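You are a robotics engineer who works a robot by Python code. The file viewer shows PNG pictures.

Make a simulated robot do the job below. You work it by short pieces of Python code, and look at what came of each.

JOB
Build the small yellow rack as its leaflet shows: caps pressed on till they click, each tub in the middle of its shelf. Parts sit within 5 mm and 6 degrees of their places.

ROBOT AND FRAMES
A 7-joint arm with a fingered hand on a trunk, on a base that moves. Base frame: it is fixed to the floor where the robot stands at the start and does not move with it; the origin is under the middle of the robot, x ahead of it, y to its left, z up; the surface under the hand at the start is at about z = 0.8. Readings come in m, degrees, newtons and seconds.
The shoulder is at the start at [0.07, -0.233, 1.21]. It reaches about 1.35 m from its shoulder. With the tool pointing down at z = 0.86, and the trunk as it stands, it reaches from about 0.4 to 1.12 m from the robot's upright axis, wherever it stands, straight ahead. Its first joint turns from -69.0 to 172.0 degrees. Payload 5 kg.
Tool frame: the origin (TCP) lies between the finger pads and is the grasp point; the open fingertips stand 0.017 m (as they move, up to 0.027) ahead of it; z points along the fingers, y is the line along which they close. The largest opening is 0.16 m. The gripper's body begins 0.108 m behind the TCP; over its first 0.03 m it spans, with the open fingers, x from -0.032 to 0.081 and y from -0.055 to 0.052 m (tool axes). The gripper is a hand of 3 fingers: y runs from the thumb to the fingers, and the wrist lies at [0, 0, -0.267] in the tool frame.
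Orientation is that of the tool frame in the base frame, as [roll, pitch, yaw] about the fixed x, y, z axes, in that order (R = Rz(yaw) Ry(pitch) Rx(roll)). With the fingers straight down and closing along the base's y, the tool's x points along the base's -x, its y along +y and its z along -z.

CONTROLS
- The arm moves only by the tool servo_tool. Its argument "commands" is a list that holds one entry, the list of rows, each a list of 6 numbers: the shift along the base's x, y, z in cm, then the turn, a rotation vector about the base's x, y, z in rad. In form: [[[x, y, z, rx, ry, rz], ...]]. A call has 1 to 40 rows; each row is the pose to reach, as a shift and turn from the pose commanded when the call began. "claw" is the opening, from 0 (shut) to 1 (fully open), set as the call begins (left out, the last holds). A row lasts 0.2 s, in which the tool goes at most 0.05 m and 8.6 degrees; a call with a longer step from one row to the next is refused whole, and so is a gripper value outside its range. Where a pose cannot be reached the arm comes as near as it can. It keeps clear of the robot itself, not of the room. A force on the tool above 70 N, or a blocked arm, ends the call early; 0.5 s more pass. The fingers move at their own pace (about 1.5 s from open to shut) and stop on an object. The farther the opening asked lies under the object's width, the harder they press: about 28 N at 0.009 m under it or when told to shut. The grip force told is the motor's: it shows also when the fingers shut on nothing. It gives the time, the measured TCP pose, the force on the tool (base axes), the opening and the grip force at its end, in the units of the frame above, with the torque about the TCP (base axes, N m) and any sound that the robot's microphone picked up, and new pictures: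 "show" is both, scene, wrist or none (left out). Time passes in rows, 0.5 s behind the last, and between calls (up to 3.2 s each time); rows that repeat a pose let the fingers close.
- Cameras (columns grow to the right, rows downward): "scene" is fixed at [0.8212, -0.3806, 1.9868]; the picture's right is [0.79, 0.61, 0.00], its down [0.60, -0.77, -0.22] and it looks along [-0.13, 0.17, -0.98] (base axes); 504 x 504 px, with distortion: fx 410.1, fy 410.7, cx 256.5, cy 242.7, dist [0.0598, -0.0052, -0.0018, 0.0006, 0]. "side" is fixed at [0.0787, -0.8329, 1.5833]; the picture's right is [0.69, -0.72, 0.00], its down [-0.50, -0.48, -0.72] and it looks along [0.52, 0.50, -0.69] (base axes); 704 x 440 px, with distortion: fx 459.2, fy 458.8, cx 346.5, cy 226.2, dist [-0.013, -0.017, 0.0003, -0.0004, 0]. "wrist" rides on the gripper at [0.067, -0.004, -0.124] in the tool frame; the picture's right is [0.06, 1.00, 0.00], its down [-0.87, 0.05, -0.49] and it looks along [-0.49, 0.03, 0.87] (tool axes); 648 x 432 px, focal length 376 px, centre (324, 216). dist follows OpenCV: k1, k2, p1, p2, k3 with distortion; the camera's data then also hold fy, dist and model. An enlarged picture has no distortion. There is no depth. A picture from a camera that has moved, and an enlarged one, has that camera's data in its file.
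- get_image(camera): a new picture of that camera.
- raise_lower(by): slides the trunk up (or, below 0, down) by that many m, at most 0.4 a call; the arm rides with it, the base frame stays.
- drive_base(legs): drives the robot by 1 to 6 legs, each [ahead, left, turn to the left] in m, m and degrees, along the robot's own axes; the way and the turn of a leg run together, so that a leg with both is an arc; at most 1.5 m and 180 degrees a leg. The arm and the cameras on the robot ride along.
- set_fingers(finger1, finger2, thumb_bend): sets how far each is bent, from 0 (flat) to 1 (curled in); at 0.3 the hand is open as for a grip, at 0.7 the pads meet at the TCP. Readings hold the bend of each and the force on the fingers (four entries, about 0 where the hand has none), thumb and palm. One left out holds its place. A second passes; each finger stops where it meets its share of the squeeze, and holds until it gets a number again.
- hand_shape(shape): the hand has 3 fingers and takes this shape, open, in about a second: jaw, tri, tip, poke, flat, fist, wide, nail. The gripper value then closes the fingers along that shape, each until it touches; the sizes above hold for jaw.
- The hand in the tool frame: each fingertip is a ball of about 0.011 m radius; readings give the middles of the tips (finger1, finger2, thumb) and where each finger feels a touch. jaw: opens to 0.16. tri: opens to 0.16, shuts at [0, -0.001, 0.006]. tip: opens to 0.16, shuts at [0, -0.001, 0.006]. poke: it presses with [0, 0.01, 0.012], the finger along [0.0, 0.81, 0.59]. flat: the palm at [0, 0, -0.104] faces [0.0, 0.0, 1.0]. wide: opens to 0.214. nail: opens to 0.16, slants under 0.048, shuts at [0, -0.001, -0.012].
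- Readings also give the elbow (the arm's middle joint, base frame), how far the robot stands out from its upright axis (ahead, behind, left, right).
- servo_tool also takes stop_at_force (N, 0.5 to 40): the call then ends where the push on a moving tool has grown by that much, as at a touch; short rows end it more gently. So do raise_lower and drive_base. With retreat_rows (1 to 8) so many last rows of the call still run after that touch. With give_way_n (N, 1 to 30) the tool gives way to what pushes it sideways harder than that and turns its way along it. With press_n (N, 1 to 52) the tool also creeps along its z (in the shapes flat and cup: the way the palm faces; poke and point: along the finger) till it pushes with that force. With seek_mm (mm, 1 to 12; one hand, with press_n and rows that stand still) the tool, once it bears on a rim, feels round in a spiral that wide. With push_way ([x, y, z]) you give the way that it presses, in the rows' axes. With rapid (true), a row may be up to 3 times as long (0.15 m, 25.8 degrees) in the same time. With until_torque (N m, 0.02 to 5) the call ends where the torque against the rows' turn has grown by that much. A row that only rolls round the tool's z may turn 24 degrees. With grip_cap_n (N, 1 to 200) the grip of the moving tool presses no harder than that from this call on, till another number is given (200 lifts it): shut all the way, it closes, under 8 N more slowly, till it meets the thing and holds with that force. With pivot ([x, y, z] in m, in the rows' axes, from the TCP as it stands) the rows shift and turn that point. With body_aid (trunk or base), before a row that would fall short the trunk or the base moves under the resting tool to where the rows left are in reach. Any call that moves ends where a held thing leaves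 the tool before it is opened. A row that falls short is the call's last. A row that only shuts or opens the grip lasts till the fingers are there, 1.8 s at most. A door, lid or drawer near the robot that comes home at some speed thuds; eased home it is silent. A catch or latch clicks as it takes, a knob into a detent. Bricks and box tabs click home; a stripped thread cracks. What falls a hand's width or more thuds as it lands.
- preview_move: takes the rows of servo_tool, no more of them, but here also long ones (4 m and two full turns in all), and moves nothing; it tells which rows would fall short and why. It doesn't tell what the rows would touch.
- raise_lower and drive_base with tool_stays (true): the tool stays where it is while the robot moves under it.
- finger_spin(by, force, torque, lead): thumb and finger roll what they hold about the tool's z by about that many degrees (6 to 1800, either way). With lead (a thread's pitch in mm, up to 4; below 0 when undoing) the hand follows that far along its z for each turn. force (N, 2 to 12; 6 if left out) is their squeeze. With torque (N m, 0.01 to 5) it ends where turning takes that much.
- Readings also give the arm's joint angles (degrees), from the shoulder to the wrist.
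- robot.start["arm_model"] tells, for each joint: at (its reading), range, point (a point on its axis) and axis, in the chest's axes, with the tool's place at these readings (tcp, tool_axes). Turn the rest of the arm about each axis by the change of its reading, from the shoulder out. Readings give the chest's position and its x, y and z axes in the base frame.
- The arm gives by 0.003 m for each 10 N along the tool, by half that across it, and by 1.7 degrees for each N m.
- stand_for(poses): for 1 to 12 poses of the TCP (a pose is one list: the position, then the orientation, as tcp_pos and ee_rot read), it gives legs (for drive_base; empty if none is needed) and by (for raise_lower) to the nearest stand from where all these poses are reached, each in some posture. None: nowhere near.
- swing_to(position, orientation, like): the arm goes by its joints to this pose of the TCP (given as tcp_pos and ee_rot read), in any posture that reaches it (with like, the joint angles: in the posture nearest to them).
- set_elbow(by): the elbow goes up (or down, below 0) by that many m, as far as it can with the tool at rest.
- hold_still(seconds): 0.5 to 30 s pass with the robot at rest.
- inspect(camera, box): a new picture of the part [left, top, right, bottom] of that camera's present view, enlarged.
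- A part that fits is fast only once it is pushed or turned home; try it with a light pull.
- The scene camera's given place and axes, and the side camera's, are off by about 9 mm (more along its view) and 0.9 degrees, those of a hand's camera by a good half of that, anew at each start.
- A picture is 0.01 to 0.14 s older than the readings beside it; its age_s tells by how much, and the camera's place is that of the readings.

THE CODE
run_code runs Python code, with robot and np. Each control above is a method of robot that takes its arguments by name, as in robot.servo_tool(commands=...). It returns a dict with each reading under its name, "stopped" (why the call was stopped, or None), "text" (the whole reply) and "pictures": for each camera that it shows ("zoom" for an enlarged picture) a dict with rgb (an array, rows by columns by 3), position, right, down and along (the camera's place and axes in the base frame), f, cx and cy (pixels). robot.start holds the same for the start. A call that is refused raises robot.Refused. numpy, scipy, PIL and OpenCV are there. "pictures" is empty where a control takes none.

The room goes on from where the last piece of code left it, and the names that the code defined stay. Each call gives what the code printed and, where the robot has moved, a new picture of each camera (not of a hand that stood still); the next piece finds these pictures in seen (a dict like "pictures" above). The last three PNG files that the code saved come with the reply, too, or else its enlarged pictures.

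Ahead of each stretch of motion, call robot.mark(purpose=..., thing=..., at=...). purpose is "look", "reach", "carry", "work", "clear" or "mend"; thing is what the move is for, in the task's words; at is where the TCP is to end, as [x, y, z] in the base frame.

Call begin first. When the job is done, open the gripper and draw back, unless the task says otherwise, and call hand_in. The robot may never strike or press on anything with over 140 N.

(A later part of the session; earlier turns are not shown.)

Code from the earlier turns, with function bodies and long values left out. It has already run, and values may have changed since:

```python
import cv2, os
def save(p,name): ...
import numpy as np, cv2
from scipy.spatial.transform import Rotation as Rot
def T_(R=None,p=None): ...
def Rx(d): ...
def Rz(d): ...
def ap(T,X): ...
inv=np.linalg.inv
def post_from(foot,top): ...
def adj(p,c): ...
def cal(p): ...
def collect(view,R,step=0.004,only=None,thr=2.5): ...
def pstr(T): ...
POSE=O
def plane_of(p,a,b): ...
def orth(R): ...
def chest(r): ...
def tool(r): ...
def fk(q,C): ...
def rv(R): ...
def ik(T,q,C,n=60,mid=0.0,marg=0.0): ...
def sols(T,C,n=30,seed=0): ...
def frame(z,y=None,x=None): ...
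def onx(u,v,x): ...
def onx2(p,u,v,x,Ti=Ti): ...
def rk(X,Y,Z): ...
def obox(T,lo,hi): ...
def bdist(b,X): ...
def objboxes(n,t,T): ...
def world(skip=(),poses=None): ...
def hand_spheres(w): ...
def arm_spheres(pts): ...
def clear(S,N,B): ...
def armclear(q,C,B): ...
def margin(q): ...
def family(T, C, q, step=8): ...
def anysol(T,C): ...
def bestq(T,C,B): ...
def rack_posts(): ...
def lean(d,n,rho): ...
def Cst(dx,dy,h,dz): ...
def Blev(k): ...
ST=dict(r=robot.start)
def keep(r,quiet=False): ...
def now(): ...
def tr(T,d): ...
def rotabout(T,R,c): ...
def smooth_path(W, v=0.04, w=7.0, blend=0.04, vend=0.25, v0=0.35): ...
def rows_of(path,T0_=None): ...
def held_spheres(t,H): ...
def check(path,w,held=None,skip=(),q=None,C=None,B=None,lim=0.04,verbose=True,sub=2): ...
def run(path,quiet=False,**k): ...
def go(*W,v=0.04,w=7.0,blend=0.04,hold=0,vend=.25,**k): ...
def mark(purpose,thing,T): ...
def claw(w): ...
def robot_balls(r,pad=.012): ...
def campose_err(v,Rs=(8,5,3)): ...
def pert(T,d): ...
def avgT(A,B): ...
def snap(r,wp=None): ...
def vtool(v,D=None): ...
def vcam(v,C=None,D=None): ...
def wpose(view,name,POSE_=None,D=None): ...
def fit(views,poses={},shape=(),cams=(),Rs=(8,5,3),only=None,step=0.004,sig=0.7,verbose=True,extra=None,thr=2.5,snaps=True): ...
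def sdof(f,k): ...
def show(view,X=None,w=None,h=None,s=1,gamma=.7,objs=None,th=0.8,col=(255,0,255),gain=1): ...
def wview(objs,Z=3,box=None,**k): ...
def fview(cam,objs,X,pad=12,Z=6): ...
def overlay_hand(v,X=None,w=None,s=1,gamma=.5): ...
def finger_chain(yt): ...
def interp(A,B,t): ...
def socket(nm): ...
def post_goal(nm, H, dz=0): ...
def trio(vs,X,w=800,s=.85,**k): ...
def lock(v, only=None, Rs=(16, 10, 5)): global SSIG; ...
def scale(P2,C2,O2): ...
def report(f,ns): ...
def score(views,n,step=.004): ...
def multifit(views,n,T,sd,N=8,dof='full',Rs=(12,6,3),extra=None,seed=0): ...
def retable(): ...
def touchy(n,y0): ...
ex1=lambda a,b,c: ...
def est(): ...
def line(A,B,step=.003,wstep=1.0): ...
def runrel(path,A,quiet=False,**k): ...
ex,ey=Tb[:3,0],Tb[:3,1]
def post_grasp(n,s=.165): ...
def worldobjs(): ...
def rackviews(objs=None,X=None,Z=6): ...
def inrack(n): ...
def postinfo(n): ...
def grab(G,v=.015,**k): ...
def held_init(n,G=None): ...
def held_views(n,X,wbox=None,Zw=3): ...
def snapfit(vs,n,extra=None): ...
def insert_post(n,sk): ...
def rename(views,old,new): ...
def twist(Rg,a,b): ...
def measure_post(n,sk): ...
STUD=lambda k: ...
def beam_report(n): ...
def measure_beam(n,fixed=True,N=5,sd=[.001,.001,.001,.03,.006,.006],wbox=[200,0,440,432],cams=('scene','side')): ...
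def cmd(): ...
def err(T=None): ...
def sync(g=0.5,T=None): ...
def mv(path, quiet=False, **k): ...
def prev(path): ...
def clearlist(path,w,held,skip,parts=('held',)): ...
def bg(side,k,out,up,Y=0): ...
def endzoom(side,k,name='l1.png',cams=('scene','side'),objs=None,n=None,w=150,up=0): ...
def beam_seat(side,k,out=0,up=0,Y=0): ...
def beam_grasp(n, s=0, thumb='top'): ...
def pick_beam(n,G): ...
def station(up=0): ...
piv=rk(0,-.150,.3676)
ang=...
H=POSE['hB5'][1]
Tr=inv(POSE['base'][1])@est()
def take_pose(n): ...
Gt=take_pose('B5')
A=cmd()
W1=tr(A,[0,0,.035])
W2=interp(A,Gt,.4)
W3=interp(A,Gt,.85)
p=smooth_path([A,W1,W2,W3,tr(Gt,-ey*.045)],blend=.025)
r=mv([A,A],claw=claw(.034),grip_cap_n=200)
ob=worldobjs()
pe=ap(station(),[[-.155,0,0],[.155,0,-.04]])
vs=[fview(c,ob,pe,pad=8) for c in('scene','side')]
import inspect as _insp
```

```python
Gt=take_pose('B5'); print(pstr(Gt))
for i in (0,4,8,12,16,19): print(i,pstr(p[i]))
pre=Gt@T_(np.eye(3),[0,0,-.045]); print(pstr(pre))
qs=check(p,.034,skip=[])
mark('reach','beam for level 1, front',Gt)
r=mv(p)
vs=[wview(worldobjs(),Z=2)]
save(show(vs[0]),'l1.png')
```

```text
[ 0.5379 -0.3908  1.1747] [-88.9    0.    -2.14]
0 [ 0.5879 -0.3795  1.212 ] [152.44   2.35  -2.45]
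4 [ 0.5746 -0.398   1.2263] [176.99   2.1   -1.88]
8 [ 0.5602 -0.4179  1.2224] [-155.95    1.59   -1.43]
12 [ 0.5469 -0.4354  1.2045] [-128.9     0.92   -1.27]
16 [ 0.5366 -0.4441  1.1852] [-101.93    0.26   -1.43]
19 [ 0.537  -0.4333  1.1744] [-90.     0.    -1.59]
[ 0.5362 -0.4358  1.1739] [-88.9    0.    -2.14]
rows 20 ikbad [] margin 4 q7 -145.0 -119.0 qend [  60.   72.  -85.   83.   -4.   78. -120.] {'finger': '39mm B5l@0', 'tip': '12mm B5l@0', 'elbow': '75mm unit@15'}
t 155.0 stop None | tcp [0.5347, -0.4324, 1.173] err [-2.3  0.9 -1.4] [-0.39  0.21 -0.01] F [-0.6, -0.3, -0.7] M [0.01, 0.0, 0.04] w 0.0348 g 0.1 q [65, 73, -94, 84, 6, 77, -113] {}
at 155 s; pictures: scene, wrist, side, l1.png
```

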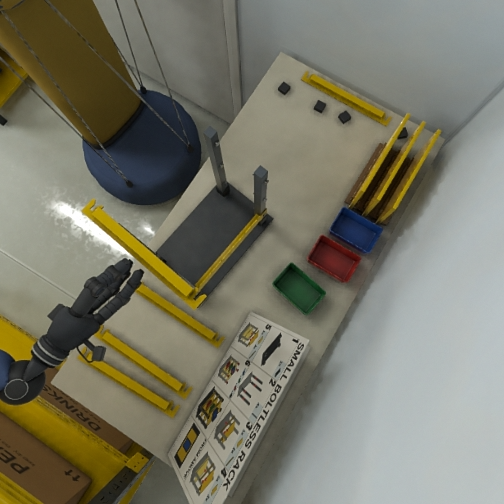

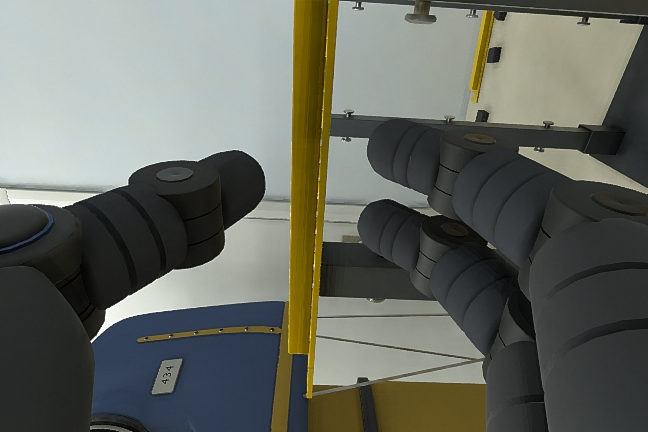

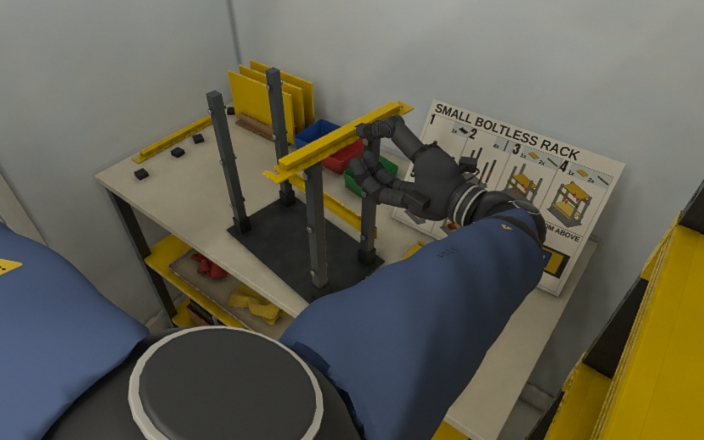

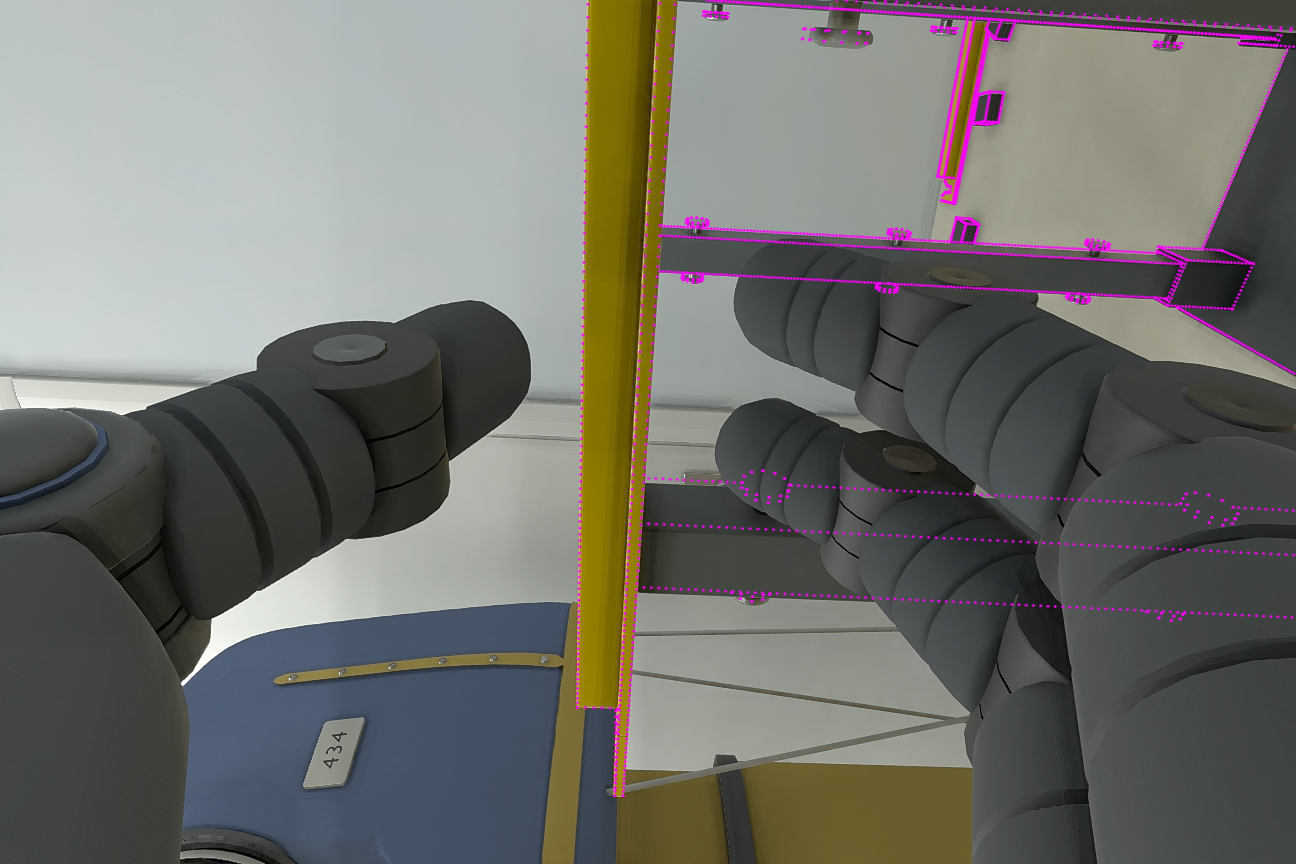

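```python
lock(vs[0],[k for k in worldobjs() if k!='B5'])
print('true-tcp',((est()[:3,3]-now()[:3,3])*1000).round(1), 'true-cmd',((est()[:3,3]-cmd()[:3,3])*1000).round(1))
Gt=take_pose('B5')
p=smooth_path([cmd(),Gt],v=.012,vend=.25)
print(len(p)); 
r=mv(p+[p[-1]]*2,claw=claw(.034))
print((inv(Gt)@now())[:3,3]*1000)
vs=[wview(worldobjs(),Z=2)]
lock(vs[0],[k for k in worldobjs()])
print('est rel Gt',pstr(inv(Gt)@est()))
save(show(vs[0]),'l1.png')
```

```text
fit  wr:401/0.19
snap [0.1873 0.2652 0.9819] [-0.0488 -0.0831 -0.0858]
true-tcp [ 1.7 -0.8  0.5] true-cmd [-0.6  0.1 -0.9]
6
t 156.7 stop None | tcp [0.5359, -0.3877, 1.1735] err [-2.   3.1 -1.2] [-0.31 -0.19  0.04] F [0.5, 0.1, 0.1] M [0.03, 0.01, 0.0] w 0.0348 g 0.0 q [66, 72, -95, 88, 10, 72, -110] {'mean force': [-0.11, 0.36, 0.4]}
[-2.0948  1.3068  3.0443]
fit  wr:345/0.27
snap [-0.1818  1.2505  0.0085] [ 0.0521 -0.0406 -0.0021]
est rel Gt [-0.0014  0.0017  0.0032] [-0.3  -0.05 -0.2 ]
at 157 s; pictures: scene, wrist, side, l1.png
```

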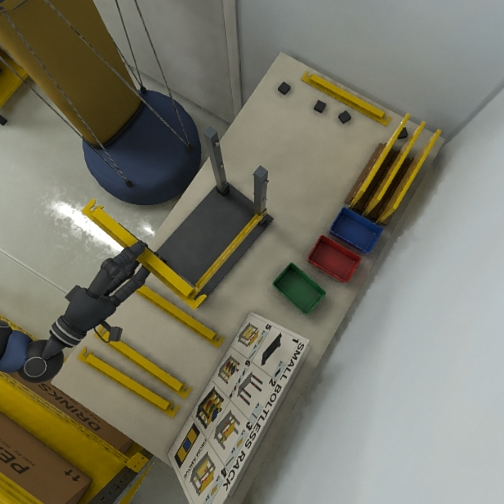

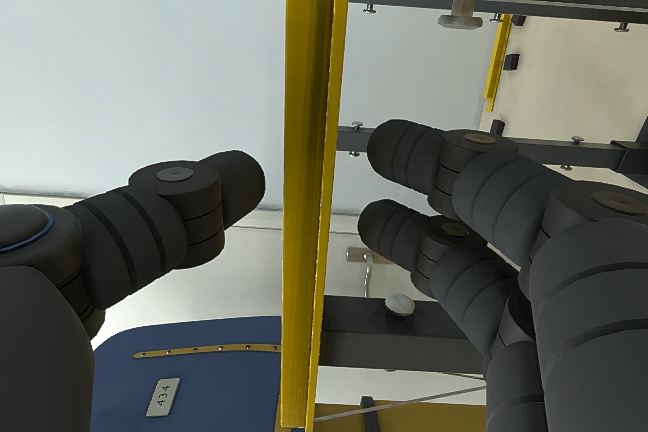

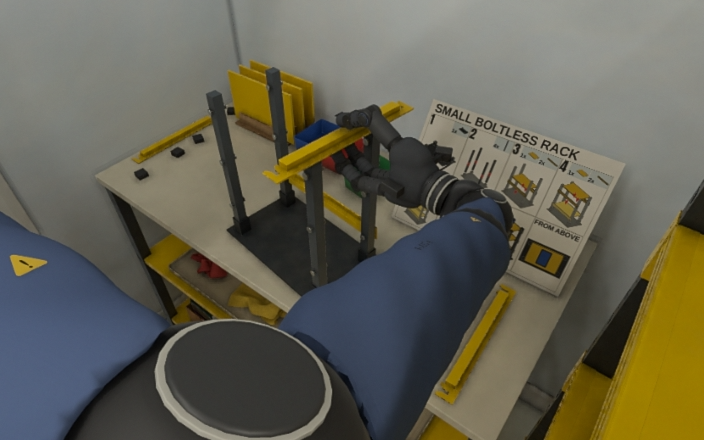

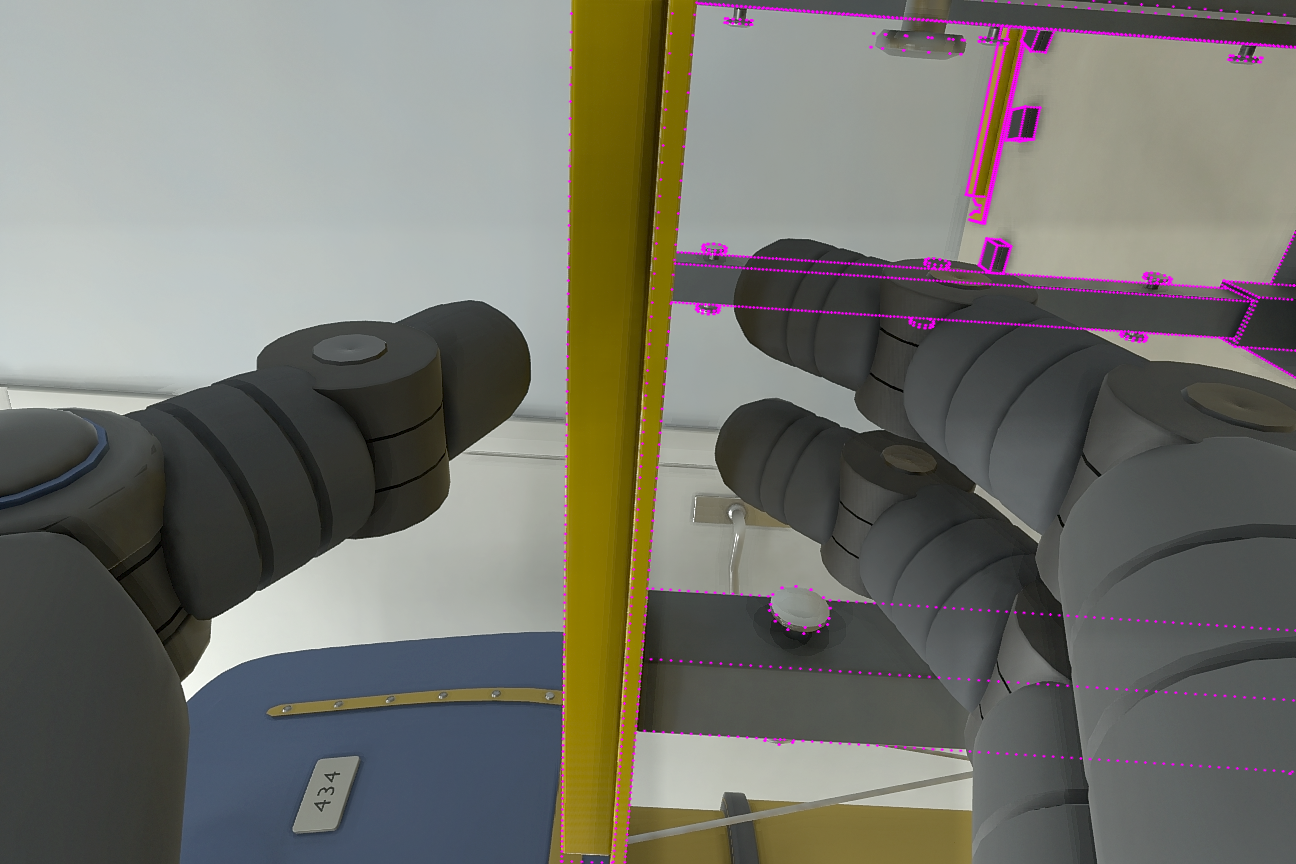

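```python
sync(.5)
r=mv([cmd()]*5,claw=0)
print(r['finger forces'],r['fingertips'])
H=held_init('B5',est()); print(pstr(H))
vs=measure_beam('B5',N=4)
print(pstr(POSE['hB5'][1]))
```

```text
t 159.1 stop None | tcp [0.536, -0.3874, 1.1739] err [-0.9  1.9 -0.2] [-0.15 -0.1   0.12] F [0.5, 0.4, 2.7] M [-0.01, -0.02, 0.01] w 0.012 g 28.3 q [66, 72, -96, 88, 10, 72, -110] {'mean force': [0.08, 0.0, 0.64], 'touch': [[0.0149, 0.0055, 0.006], [-0.0148, 0.0056, 0.006], [-0.0005, -0.0105, 0.0045]]}
[11.8, 11.7, 0.0, 0.1, 25.3, 0.1] [[0.0147, 0.0143, 0.0054], [-0.0147, 0.0137, 0.0059], [0.0001, -0.0183, 0.0036]]
[ 0.0019  0.0056 -0.0178] [-179.7     0.14    0.2 ]
fit  wr:49/0.49 sc:123/0.23 si:133/0.37
hB5 scores [210, 210, 210, 209] [ 0.0011  0.0051 -0.0175] [-179.83    0.14    0.14] [0.08 0.07 0.06 0.29 0.04 0.04]
fit  wr:49/0.51 sc:122/0.25 si:133/0.36
ledge face centre in tool [ 1.2 -9.8  2.3] axes [[1.0, 0.003, -0.002], [0.003, -1.0, -0.004], [-0.002, 0.004, -1.0]]
true-tcp [ 0.8 -1.  -0.5]
[ 0.0011  0.0051 -0.0176] [-179.78    0.14    0.15]
at 159 s; pictures: scene, wrist, side, l1.png
```

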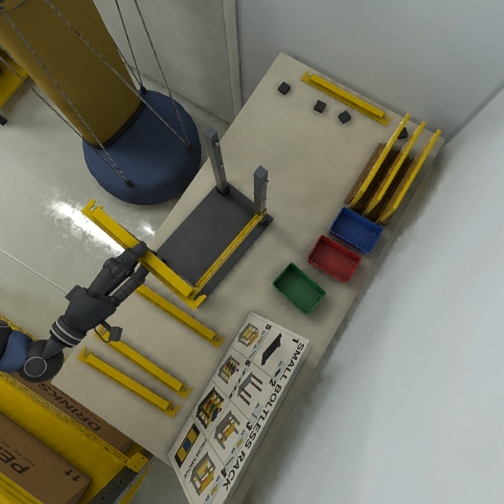

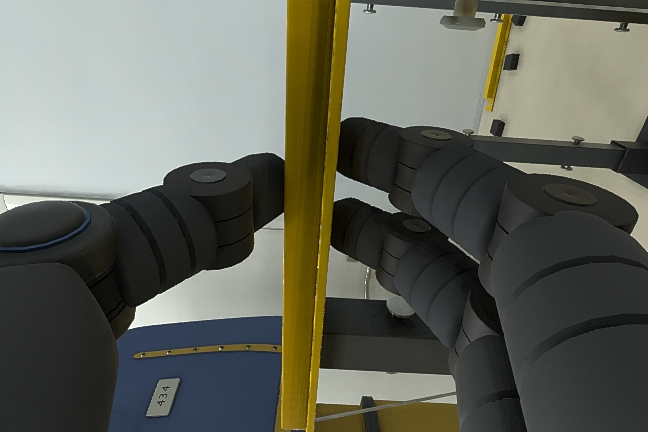

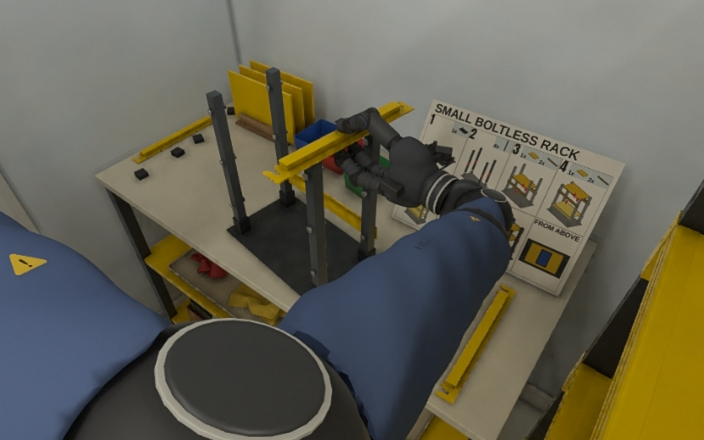

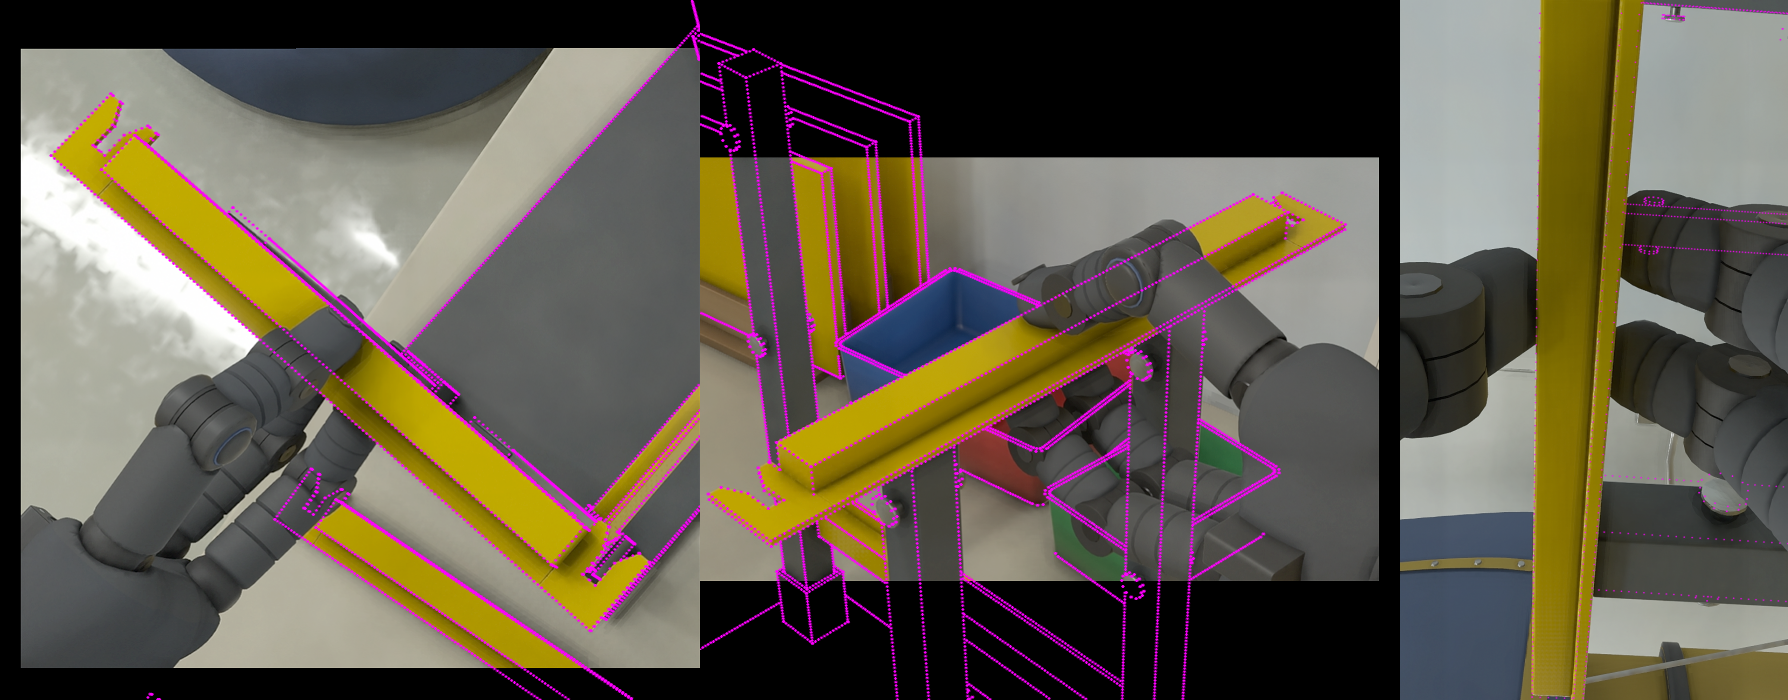

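```python
H=POSE['hB5'][1]
def front_path(k,A=None,out0=.04,out1=.02,up1=.034,lift=.045):
    A=cmd() if A is None else A
    Tend=bg('front',k,out1,up1); Ttop=bg('front',k,out0,.3676+.065-STUD(k)-.0169)
    U=tr(A,[0,0,lift]); W=[A,tr(A,[0,0,.02])]
    for t in np.linspace(0,1,7)[1:]:
        R=Rz(-90*t)@Rx(-90*t)@A[:3,:3] if Rz(0).shape==(3,3) else None
        Rf=Rz(-90)@Rx(-90)@A[:3,:3]; R=Rot.from_rotvec(t*rv(Ttop[:3,:3]@Rf.T)).as_matrix()@R
        W.append(T_(R,U[:3,3]+(Ttop[:3,3]-U[:3,3])*t))
    W+=[bg('front',k,out0,up1+.04),Tend]
    return W
print(Rz(90))
```

```text
[[ 0. -1.  0.]
 [ 1.  0.  0.]
 [ 0.  0.  1.]]
at 159 s; pictures: none, as the robot has not moved
```

```python
W=front_path(1)
for T in W: print(pstr(T))
p=smooth_path(W,v=.04,w=6.5,blend=.025)
qs=check(p,.015,held=('beam',H),skip=['B5'])
clearlist(p,.015,('beam',H),['B5'],parts=('held','tip','finger','cam','palm'))
print(qs[::3].round())
prev(p)
```

```text
[ 0.5369 -0.3893  1.1741] [-89.05  -0.1   -2.12]
[ 0.5369 -0.3893  1.1941] [-89.05  -0.1   -2.12]
[ 0.518  -0.3644  1.2185] [-103.73   -0.35  -17.28]
[ 0.4992 -0.3395  1.2179] [-118.59   -0.42  -32.31]
[ 0.4803 -0.3146  1.2173] [-133.67   -0.35  -47.22]
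[ 0.4615 -0.2897  1.2167] [-148.98   -0.19  -62.02]
[ 0.4426 -0.2648  1.216 ] [-164.51   -0.01  -76.75]
[ 0.4238 -0.2399  1.2154] [179.79   0.14 -91.44]
[ 0.4238 -0.2399  0.9683] [179.79   0.14 -91.44]
[ 0.4438 -0.2404  0.9283] [179.79   0.14 -91.44]
rows 29 ikbad [] margin 1 q7 -116.0 -12.0 qend [  87.   44. -115.  113.  -66.  -12.  -21.] {'fore': '72mm unit@7', 'wrist': '77mm P1@28', 'elbow': '56mm unit@7', 'finger': '8mm P1@4', 'tip': '14mm P1@5', 'held': '11mm P2@28', 'cam': '32mm P1@28'}
0:held/P3 19  1:finger/P1 22  2:finger/P1 15  3:finger/P1 10  4:finger/P1 8  5:finger/P1 10  6:finger/P1 14  7:finger/P1 18  8:finger/P1 19  9:finger/P1 24  10:finger/P1 29  11:finger/P1 37  12:tip/P1 46  13:held/P1 45  14:held/P1 41  15:held/P1 33  16:held/P1 29  17:held/P1 28  18:held/P1 30  19:held/P1 40  20:held/P1 34  21:held/P1s2 24  22:held/P1s2 25  23:held/P1 28  24:held/P1s1 24  25:held/P1s1 26  26:held/P2 25  27:held/P2 16  28:held/P2 10
[[  67.   73.  -95.   89.    9.   71. -110.]
 [  77.   82.  -99.  106.   -7.   46. -116.]
 [  79.   86.  -94.  120.  -19.   20. -111.]
 [  82.   85.  -89.  130.  -35.   -2.  -95.]
 [  87.   75.  -86.  135.  -59.  -15.  -67.]
 [  96.   62.  -89.  135.  -79.  -11.  -38.]
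 [ 106.   52. -100.  130.  -83.    2.  -19.]
 [ 106.   48. -109.  126.  -78.    4.  -12.]
 [  97.   46. -115.  122.  -71.   -6.  -15.]
 [  89.   44. -116.  115.  -66.  -12.  -20.]]
preview: every row is in reach
at 159 s; pictures: scene, wrist, side
```

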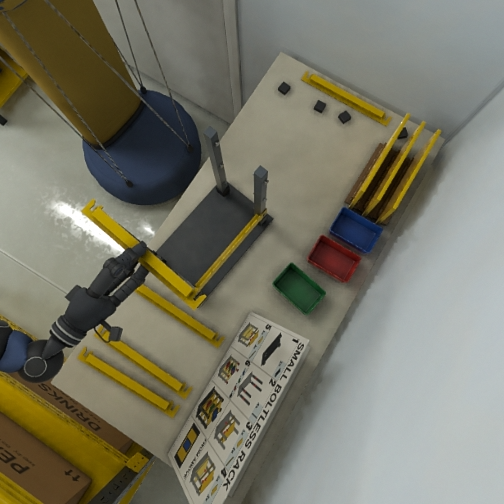

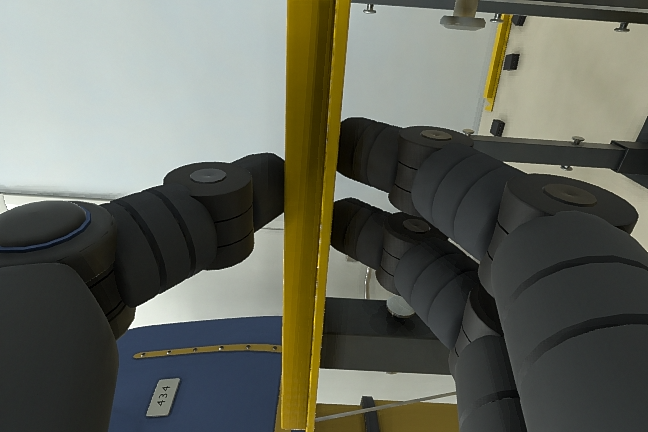

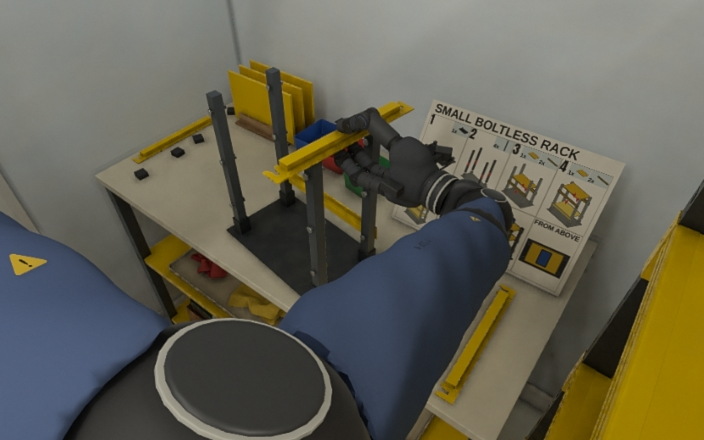

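```python
def front_path(k,A=None,out0=.04,out1=.02,up1=.034,lift=.075,l0=.05):
    A=cmd() if A is None else A
    Tend=bg('front',k,out1,up1); Ttop=bg('front',k,out0,.3676+.075-STUD(k)-.0169)
    U=tr(A,[0,0,lift]); W=[A,tr(A,[0,0,l0])]
    for t in np.linspace(0,1,7)[1:]:
        R=Rz(-90*t)@Rx(-90*t)@A[:3,:3]
        Rf=Rz(-90)@Rx(-90)@A[:3,:3]; R=Rot.from_rotvec(t*rv(Ttop[:3,:3]@Rf.T)).as_matrix()@R
        W.append(T_(R,U[:3,3]+(Ttop[:3,3]-U[:3,3])*t))
    W+=[bg('front',k,out0,up1+.04),Tend]
    return W
W=front_path(1)
p=smooth_path(W,v=.04,w=6.5,blend=.025)
qs=check(p,.015,held=('beam',H),skip=['B5'])
clearlist(p,.015,('beam',H),['B5'],parts=('held','tip','finger','cam','palm'))
if prev(p):
    mark('carry','beam for level 1, front',bg('front',1,0,0))
    r=mv(p+[p[-1]]*2)
    vs=measure_beam('B5',N=4,sd=[.001,.001,.001,.04,.006,.006])
    print(pstr(POSE['hB5'][1])); print('beam rel seat',pstr(inv(beam_seat('front',1))@est()@POSE['hB5'][1]))
```

```text
rows 30 ikbad [] margin 0 q7 -115.0 -12.0 qend [  87.   44. -116.  113.  -65.  -12.  -21.] {'fore': '72mm unit@8', 'wrist': '77mm P1@29', 'elbow': '56mm unit@8', 'finger': '31mm P1@3', 'tip': '31mm P1@0', 'held': '11mm P2@29', 'cam': '32mm P1@29'}
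0:held/P3 20  1:finger/P1 35  2:finger/P1 31  3:finger/P1 31  4:finger/P1 33  5:finger/P1 33  6:finger/P1 36  7:finger/P1 38  8:finger/P1 40  9:finger/P1 42  10:finger/P1 45  11:finger/P1 49  12:finger/P1 55  13:tip/P1 62  14:held/P1 59  15:held/P1 53  16:held/P1 45  17:held/P1 42  18:held/P1 40  19:held/P1 42  20:held/P1 50  21:held/P1 34  22:held/P1s2 24  23:held/P1s2 25  24:held/P1 28  25:held/P1s1 24  26:held/P1s1 26  27:held/P2 25  28:held/P2 16  29:held/P2 10
preview: every row is in reach
t 165.9 stop None | tcp [0.4435, -0.2399, 0.9274] err [-0.3  0.5 -0.9] [-0.13  0.29 -0.06] F [-0.3, 1.1, -0.7] M [0.03, 0.0, 0.01] w 0.0117 g 28.0 q [91, 42, -121, 114, -62, -11, -20] {'mean force': [0.51, -0.17, -1.75], 'touch': [[0.015, 0.0065, 0.0055], [-0.0147, 0.0051, 0.0059], [-0.0004, -0.009, 0.0045]]}
fit  wr:8/2.14 sc:91/0.30 si:107/0.55
hB5 scores [153, 111, 111, 111] [ 0.001   0.0078 -0.0171] [-177.87   -0.1     0.09] [0.16 0.09 0.2  0.35 0.13 0.04]
fit  wr:15/0.55 sc:91/0.31 si:107/0.56
ledge face centre in tool [ 1.  -8.1  2.2] axes [[1.0, 0.002, 0.002], [0.002, -0.999, -0.037], [0.002, 0.037, -0.999]]
true-tcp [ 0.1 -0.6 -0.7]
[ 0.001   0.0074 -0.0171] [-177.88   -0.1     0.09]
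beam rel seat [-0.0001 -0.0225  0.0319] [1.7  0.11 0.03]
at 166 s; pictures: scene, wrist, side, l1.png
```

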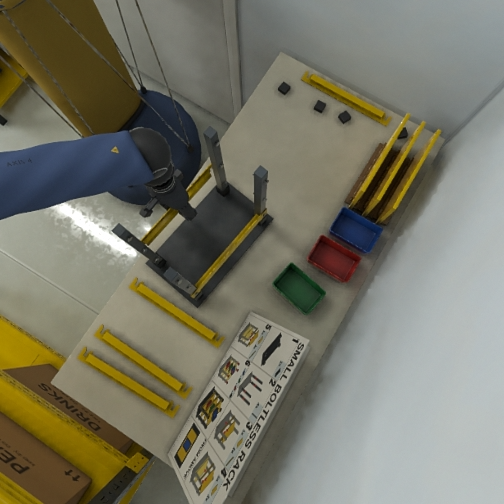

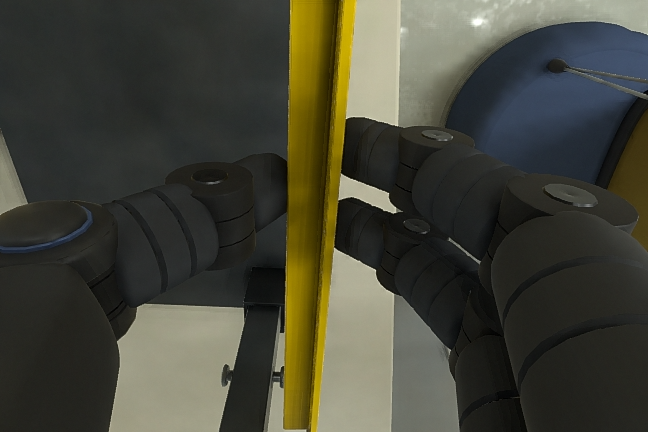

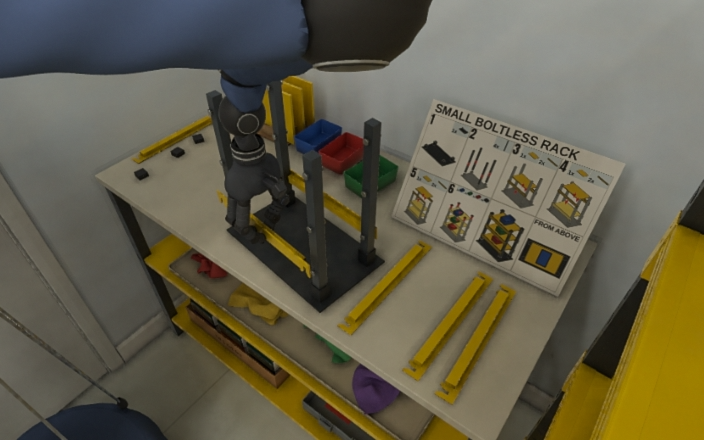

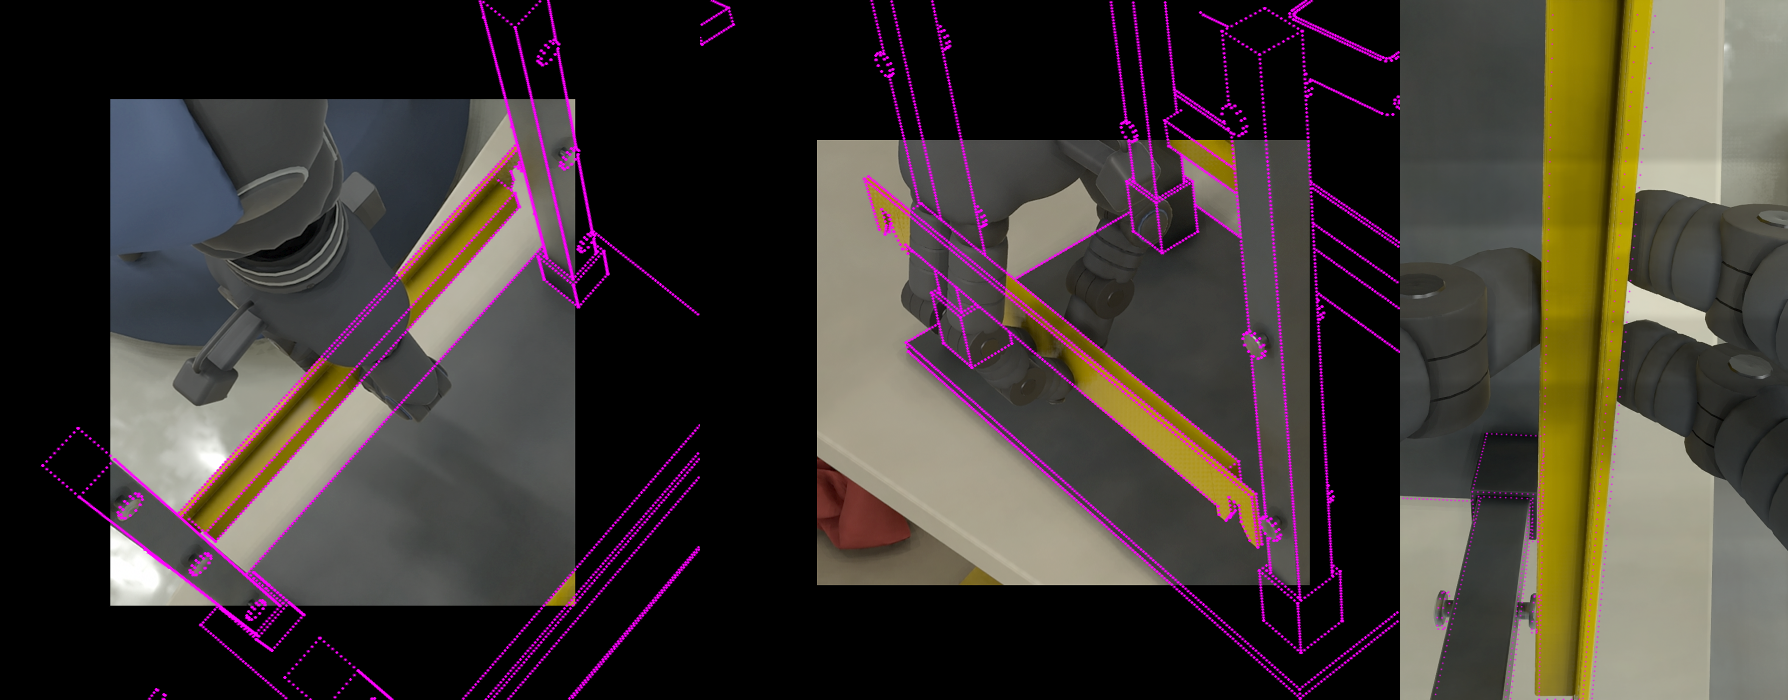

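```python
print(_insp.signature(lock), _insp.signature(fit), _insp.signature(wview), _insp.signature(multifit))
Hprev=H.copy()
POSE['hB5'][1]=H.copy()
ob=[k for k in worldobjs() if k!='B5']+['hB5']
vw=wview(ob,Z=2)
lock(vw,[k for k in ob if k!='hB5'])
vs2=[vw]+vs[1:]
fit(vs2,{'hB5':'full'},only=['hB5'],Rs=(8,6,4,3,2.5)); print(pstr(POSE['hB5'][1]))
print('beam rel seat',pstr(inv(beam_seat('front',1))@est()@POSE['hB5'][1]), 'est-cmd',(est()[:3,3]-cmd()[:3,3])*1000)
save(show(vw),'l1.png')
```

```text
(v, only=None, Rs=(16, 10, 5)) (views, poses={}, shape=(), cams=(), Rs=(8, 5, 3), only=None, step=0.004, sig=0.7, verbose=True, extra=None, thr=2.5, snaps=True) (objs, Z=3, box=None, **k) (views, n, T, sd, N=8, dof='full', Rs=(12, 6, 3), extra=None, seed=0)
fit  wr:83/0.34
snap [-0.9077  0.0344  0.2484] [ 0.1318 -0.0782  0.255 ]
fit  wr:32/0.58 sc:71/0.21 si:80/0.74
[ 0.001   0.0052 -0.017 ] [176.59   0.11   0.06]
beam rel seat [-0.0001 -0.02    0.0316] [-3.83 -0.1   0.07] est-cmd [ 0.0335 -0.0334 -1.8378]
at 166 s; pictures: l1.png
```

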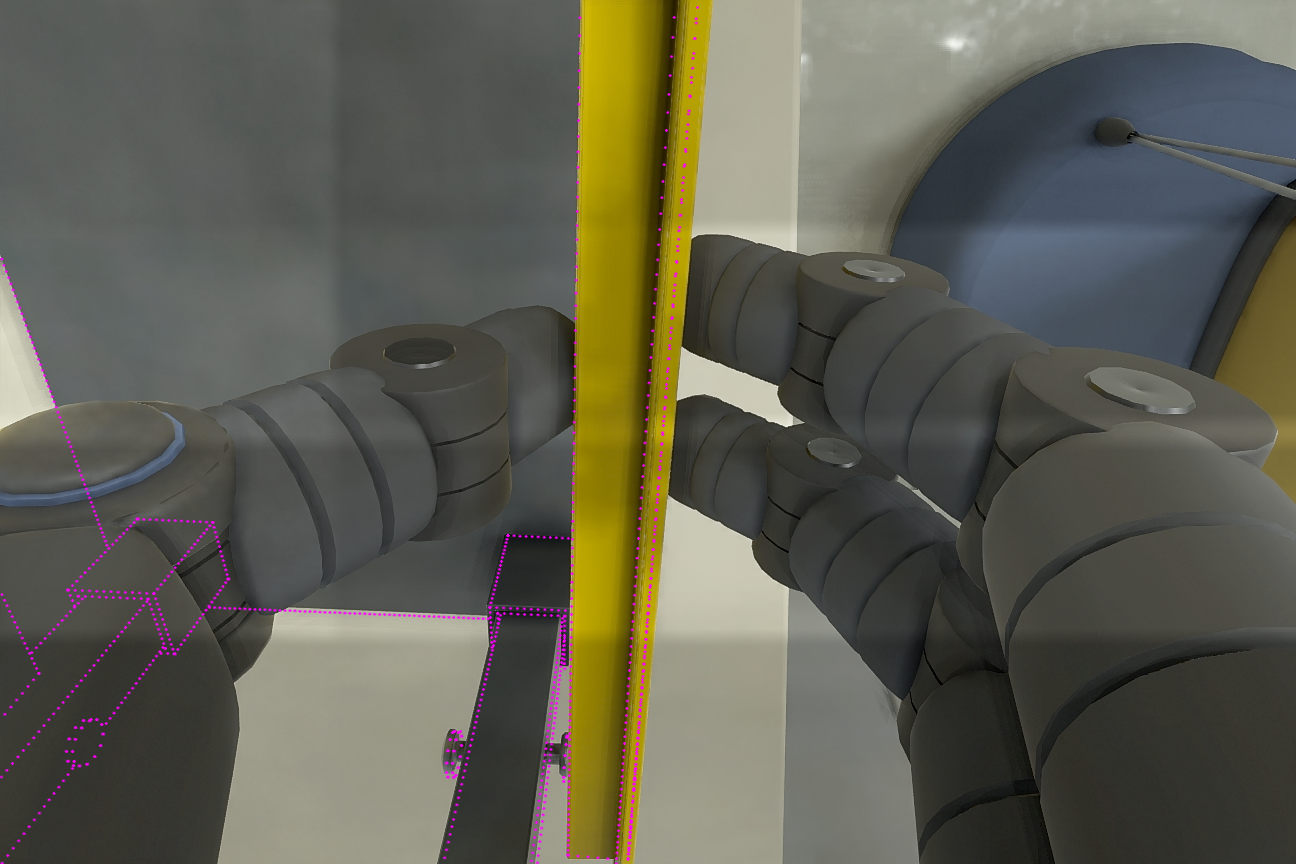

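```python
for dy_ in (.001,.0013,.0016):
    POSE['hB5'][1]=tr(Hprev,[0,dy_,0])
    fit(vs2,{'hB5':'full'},only=['hB5'],Rs=(3,2.5,2.5)); print(pstr(POSE['hB5'][1]))
    print('beam rel seat',pstr(inv(beam_seat('front',1))@est()@POSE['hB5'][1]))
im=show(vw)
a_=show(vs[2],ap(est()@POSE['hB5'][1],[-.14,0,-.02]),200,200,4.32); b_=show(vs[2],ap(est()@POSE['hB5'][1],[.14,0,-.02]),200,200,4.32)
save(np.hstack([im[:864,450:800],a_[:864,:864],b_[:864,:864]]),'l1.png')
```

```text
fit  wr:36/0.31 sc:71/0.22 si:79/0.64
[ 0.001   0.0058 -0.0168] [176.54   0.12   0.04]
beam rel seat [-0.0001 -0.0201  0.0315] [-3.89 -0.12  0.09]
fit  wr:45/0.32 sc:71/0.21 si:79/0.66
[ 0.001   0.0065 -0.0169] [176.61   0.13   0.04]
beam rel seat [-0.0001 -0.0201  0.0315] [-3.82 -0.12  0.09]
fit  wr:45/0.34 sc:73/0.21 si:79/0.64
[ 0.001   0.0065 -0.0168] [176.62   0.15   0.03]
beam rel seat [-0.0001 -0.0201  0.0315] [-3.8  -0.14  0.09]
at 166 s; pictures: none, as the robot has not moved
```

```python
print(im.shape,a_.shape,b_.shape)
save(np.hstack([im[:860,450:800],a_[:860,:860],b_[:860,:860]]),'l2.png')
```

```text
(864, 1296, 3) (864, 864, 3) (864, 864, 3)
at 166 s; pictures: none, as the robot has not moved
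```

```python
print(save, os.getcwd(), [ (f_,os.path.getsize(f_),os.path.getmtime(f_)) for f_ in os.listdir('.') if f_.endswith('.png')][:20])
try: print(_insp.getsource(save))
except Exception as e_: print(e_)
```

```text
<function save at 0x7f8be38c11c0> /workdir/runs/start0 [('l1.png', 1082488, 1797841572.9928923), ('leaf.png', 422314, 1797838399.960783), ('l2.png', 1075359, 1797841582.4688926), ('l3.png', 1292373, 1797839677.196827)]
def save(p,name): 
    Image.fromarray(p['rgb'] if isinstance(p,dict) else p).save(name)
at 166 s; pictures: none, as the robot has not moved
```

View /workdir/runs/start0/l2.png

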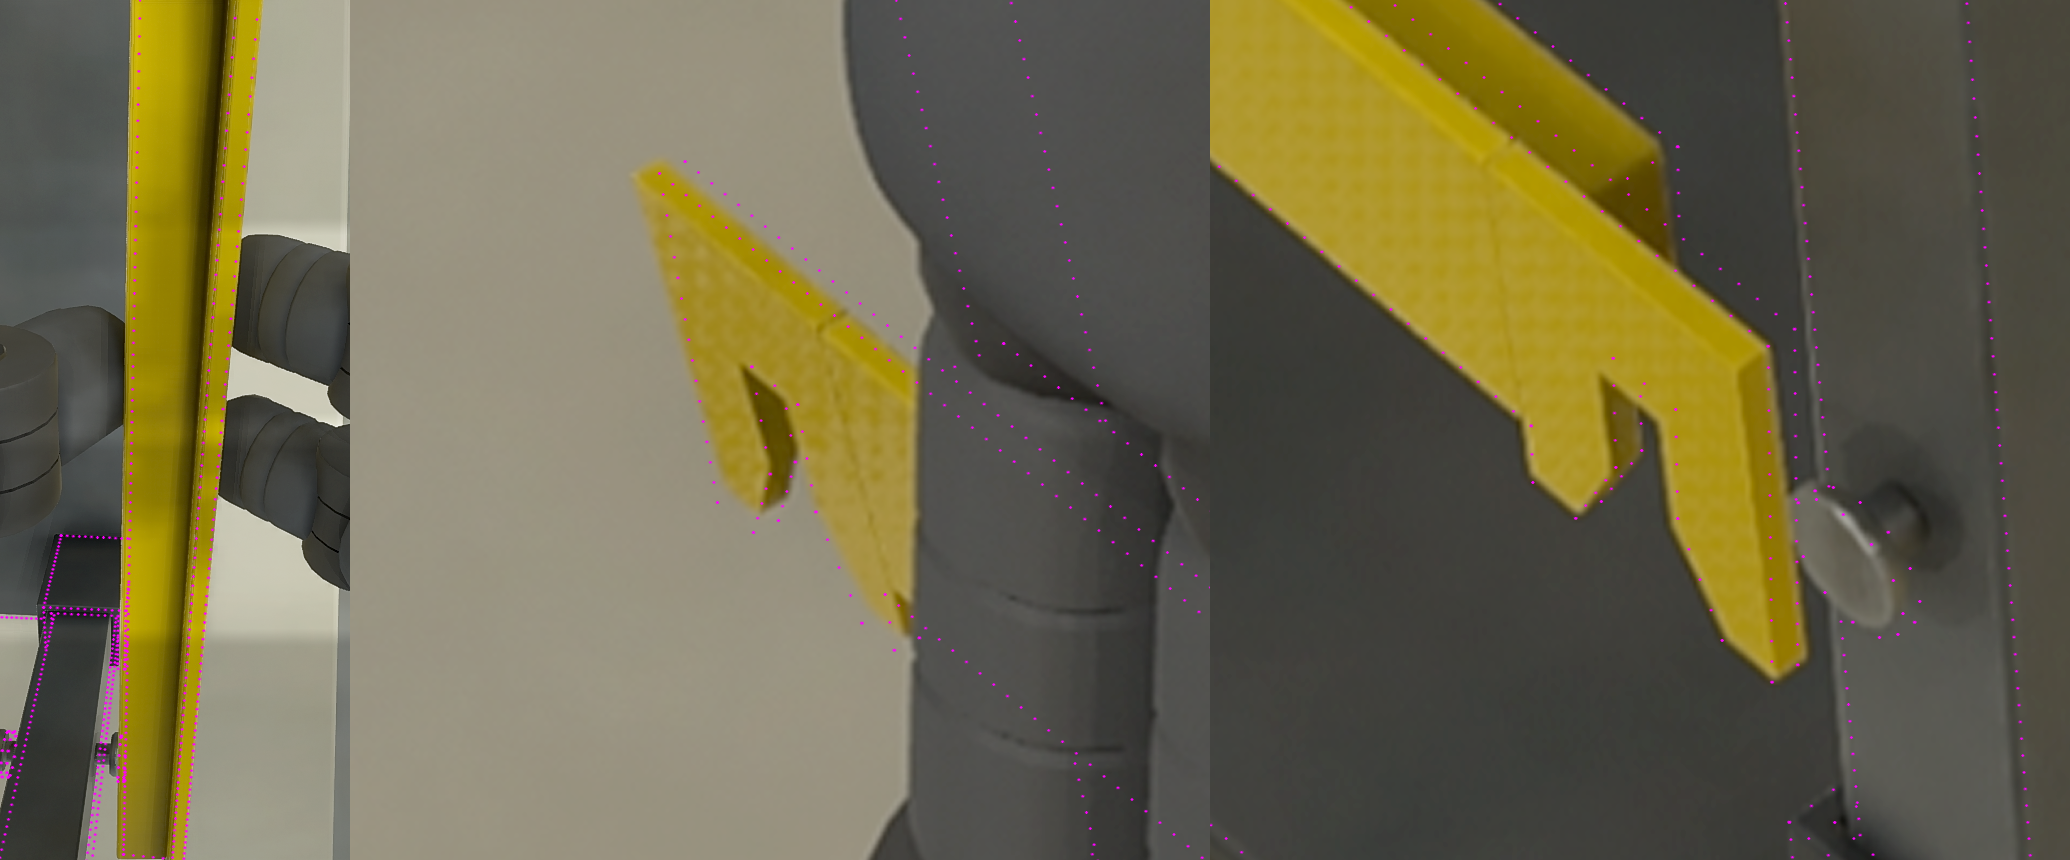

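```python
H=T_(Rot.from_euler('xyz',[-178.7,0,.08],degrees=True).as_matrix(),[.001,.0065,-.017]); POSE['hB5'][1]=H.copy()
print('cmd rel seat',pstr(inv(beam_seat('front',1))@cmd()@H))
p=line(cmd(),bg('front',1,.005,.033),.005)+line(bg('front',1,.005,.033),bg('front',1,-.0006,.032),.002)
r=mv(p+[p[-1]]*2,stop_at_force=3.5)
print('now rel seat',pstr(inv(beam_seat('front',1))@now()@H))
vs=endzoom('front',1,n='B5',up=.015,w=150)
```

```text
cmd rel seat [-0.0001 -0.0214  0.0334] [1.08 0.14 0.07]
t 167.9 stop None | tcp [0.4659, -0.2405, 0.9261] err [ 0.4  0.7 -0.7] [-0.11 -0.2  -0.09] F [-0.5, -0.6, -1.7] M [0.03, 0.0, -0.02] w 0.0118 g 28.1 q [90, 42, -120, 110, -62, -9, -22] {'mean force': [0.08, 0.02, -1.26], 'touch': [[0.0149, 0.0062, 0.0065], [-0.0144, 0.006, 0.0062], [-0.0001, -0.0094, 0.004]]}
now rel seat [-0.0007  0.001   0.0313] [ 0.2  -0.1  -0.09]
at 168 s; pictures: scene, wrist, side, l1.png
```

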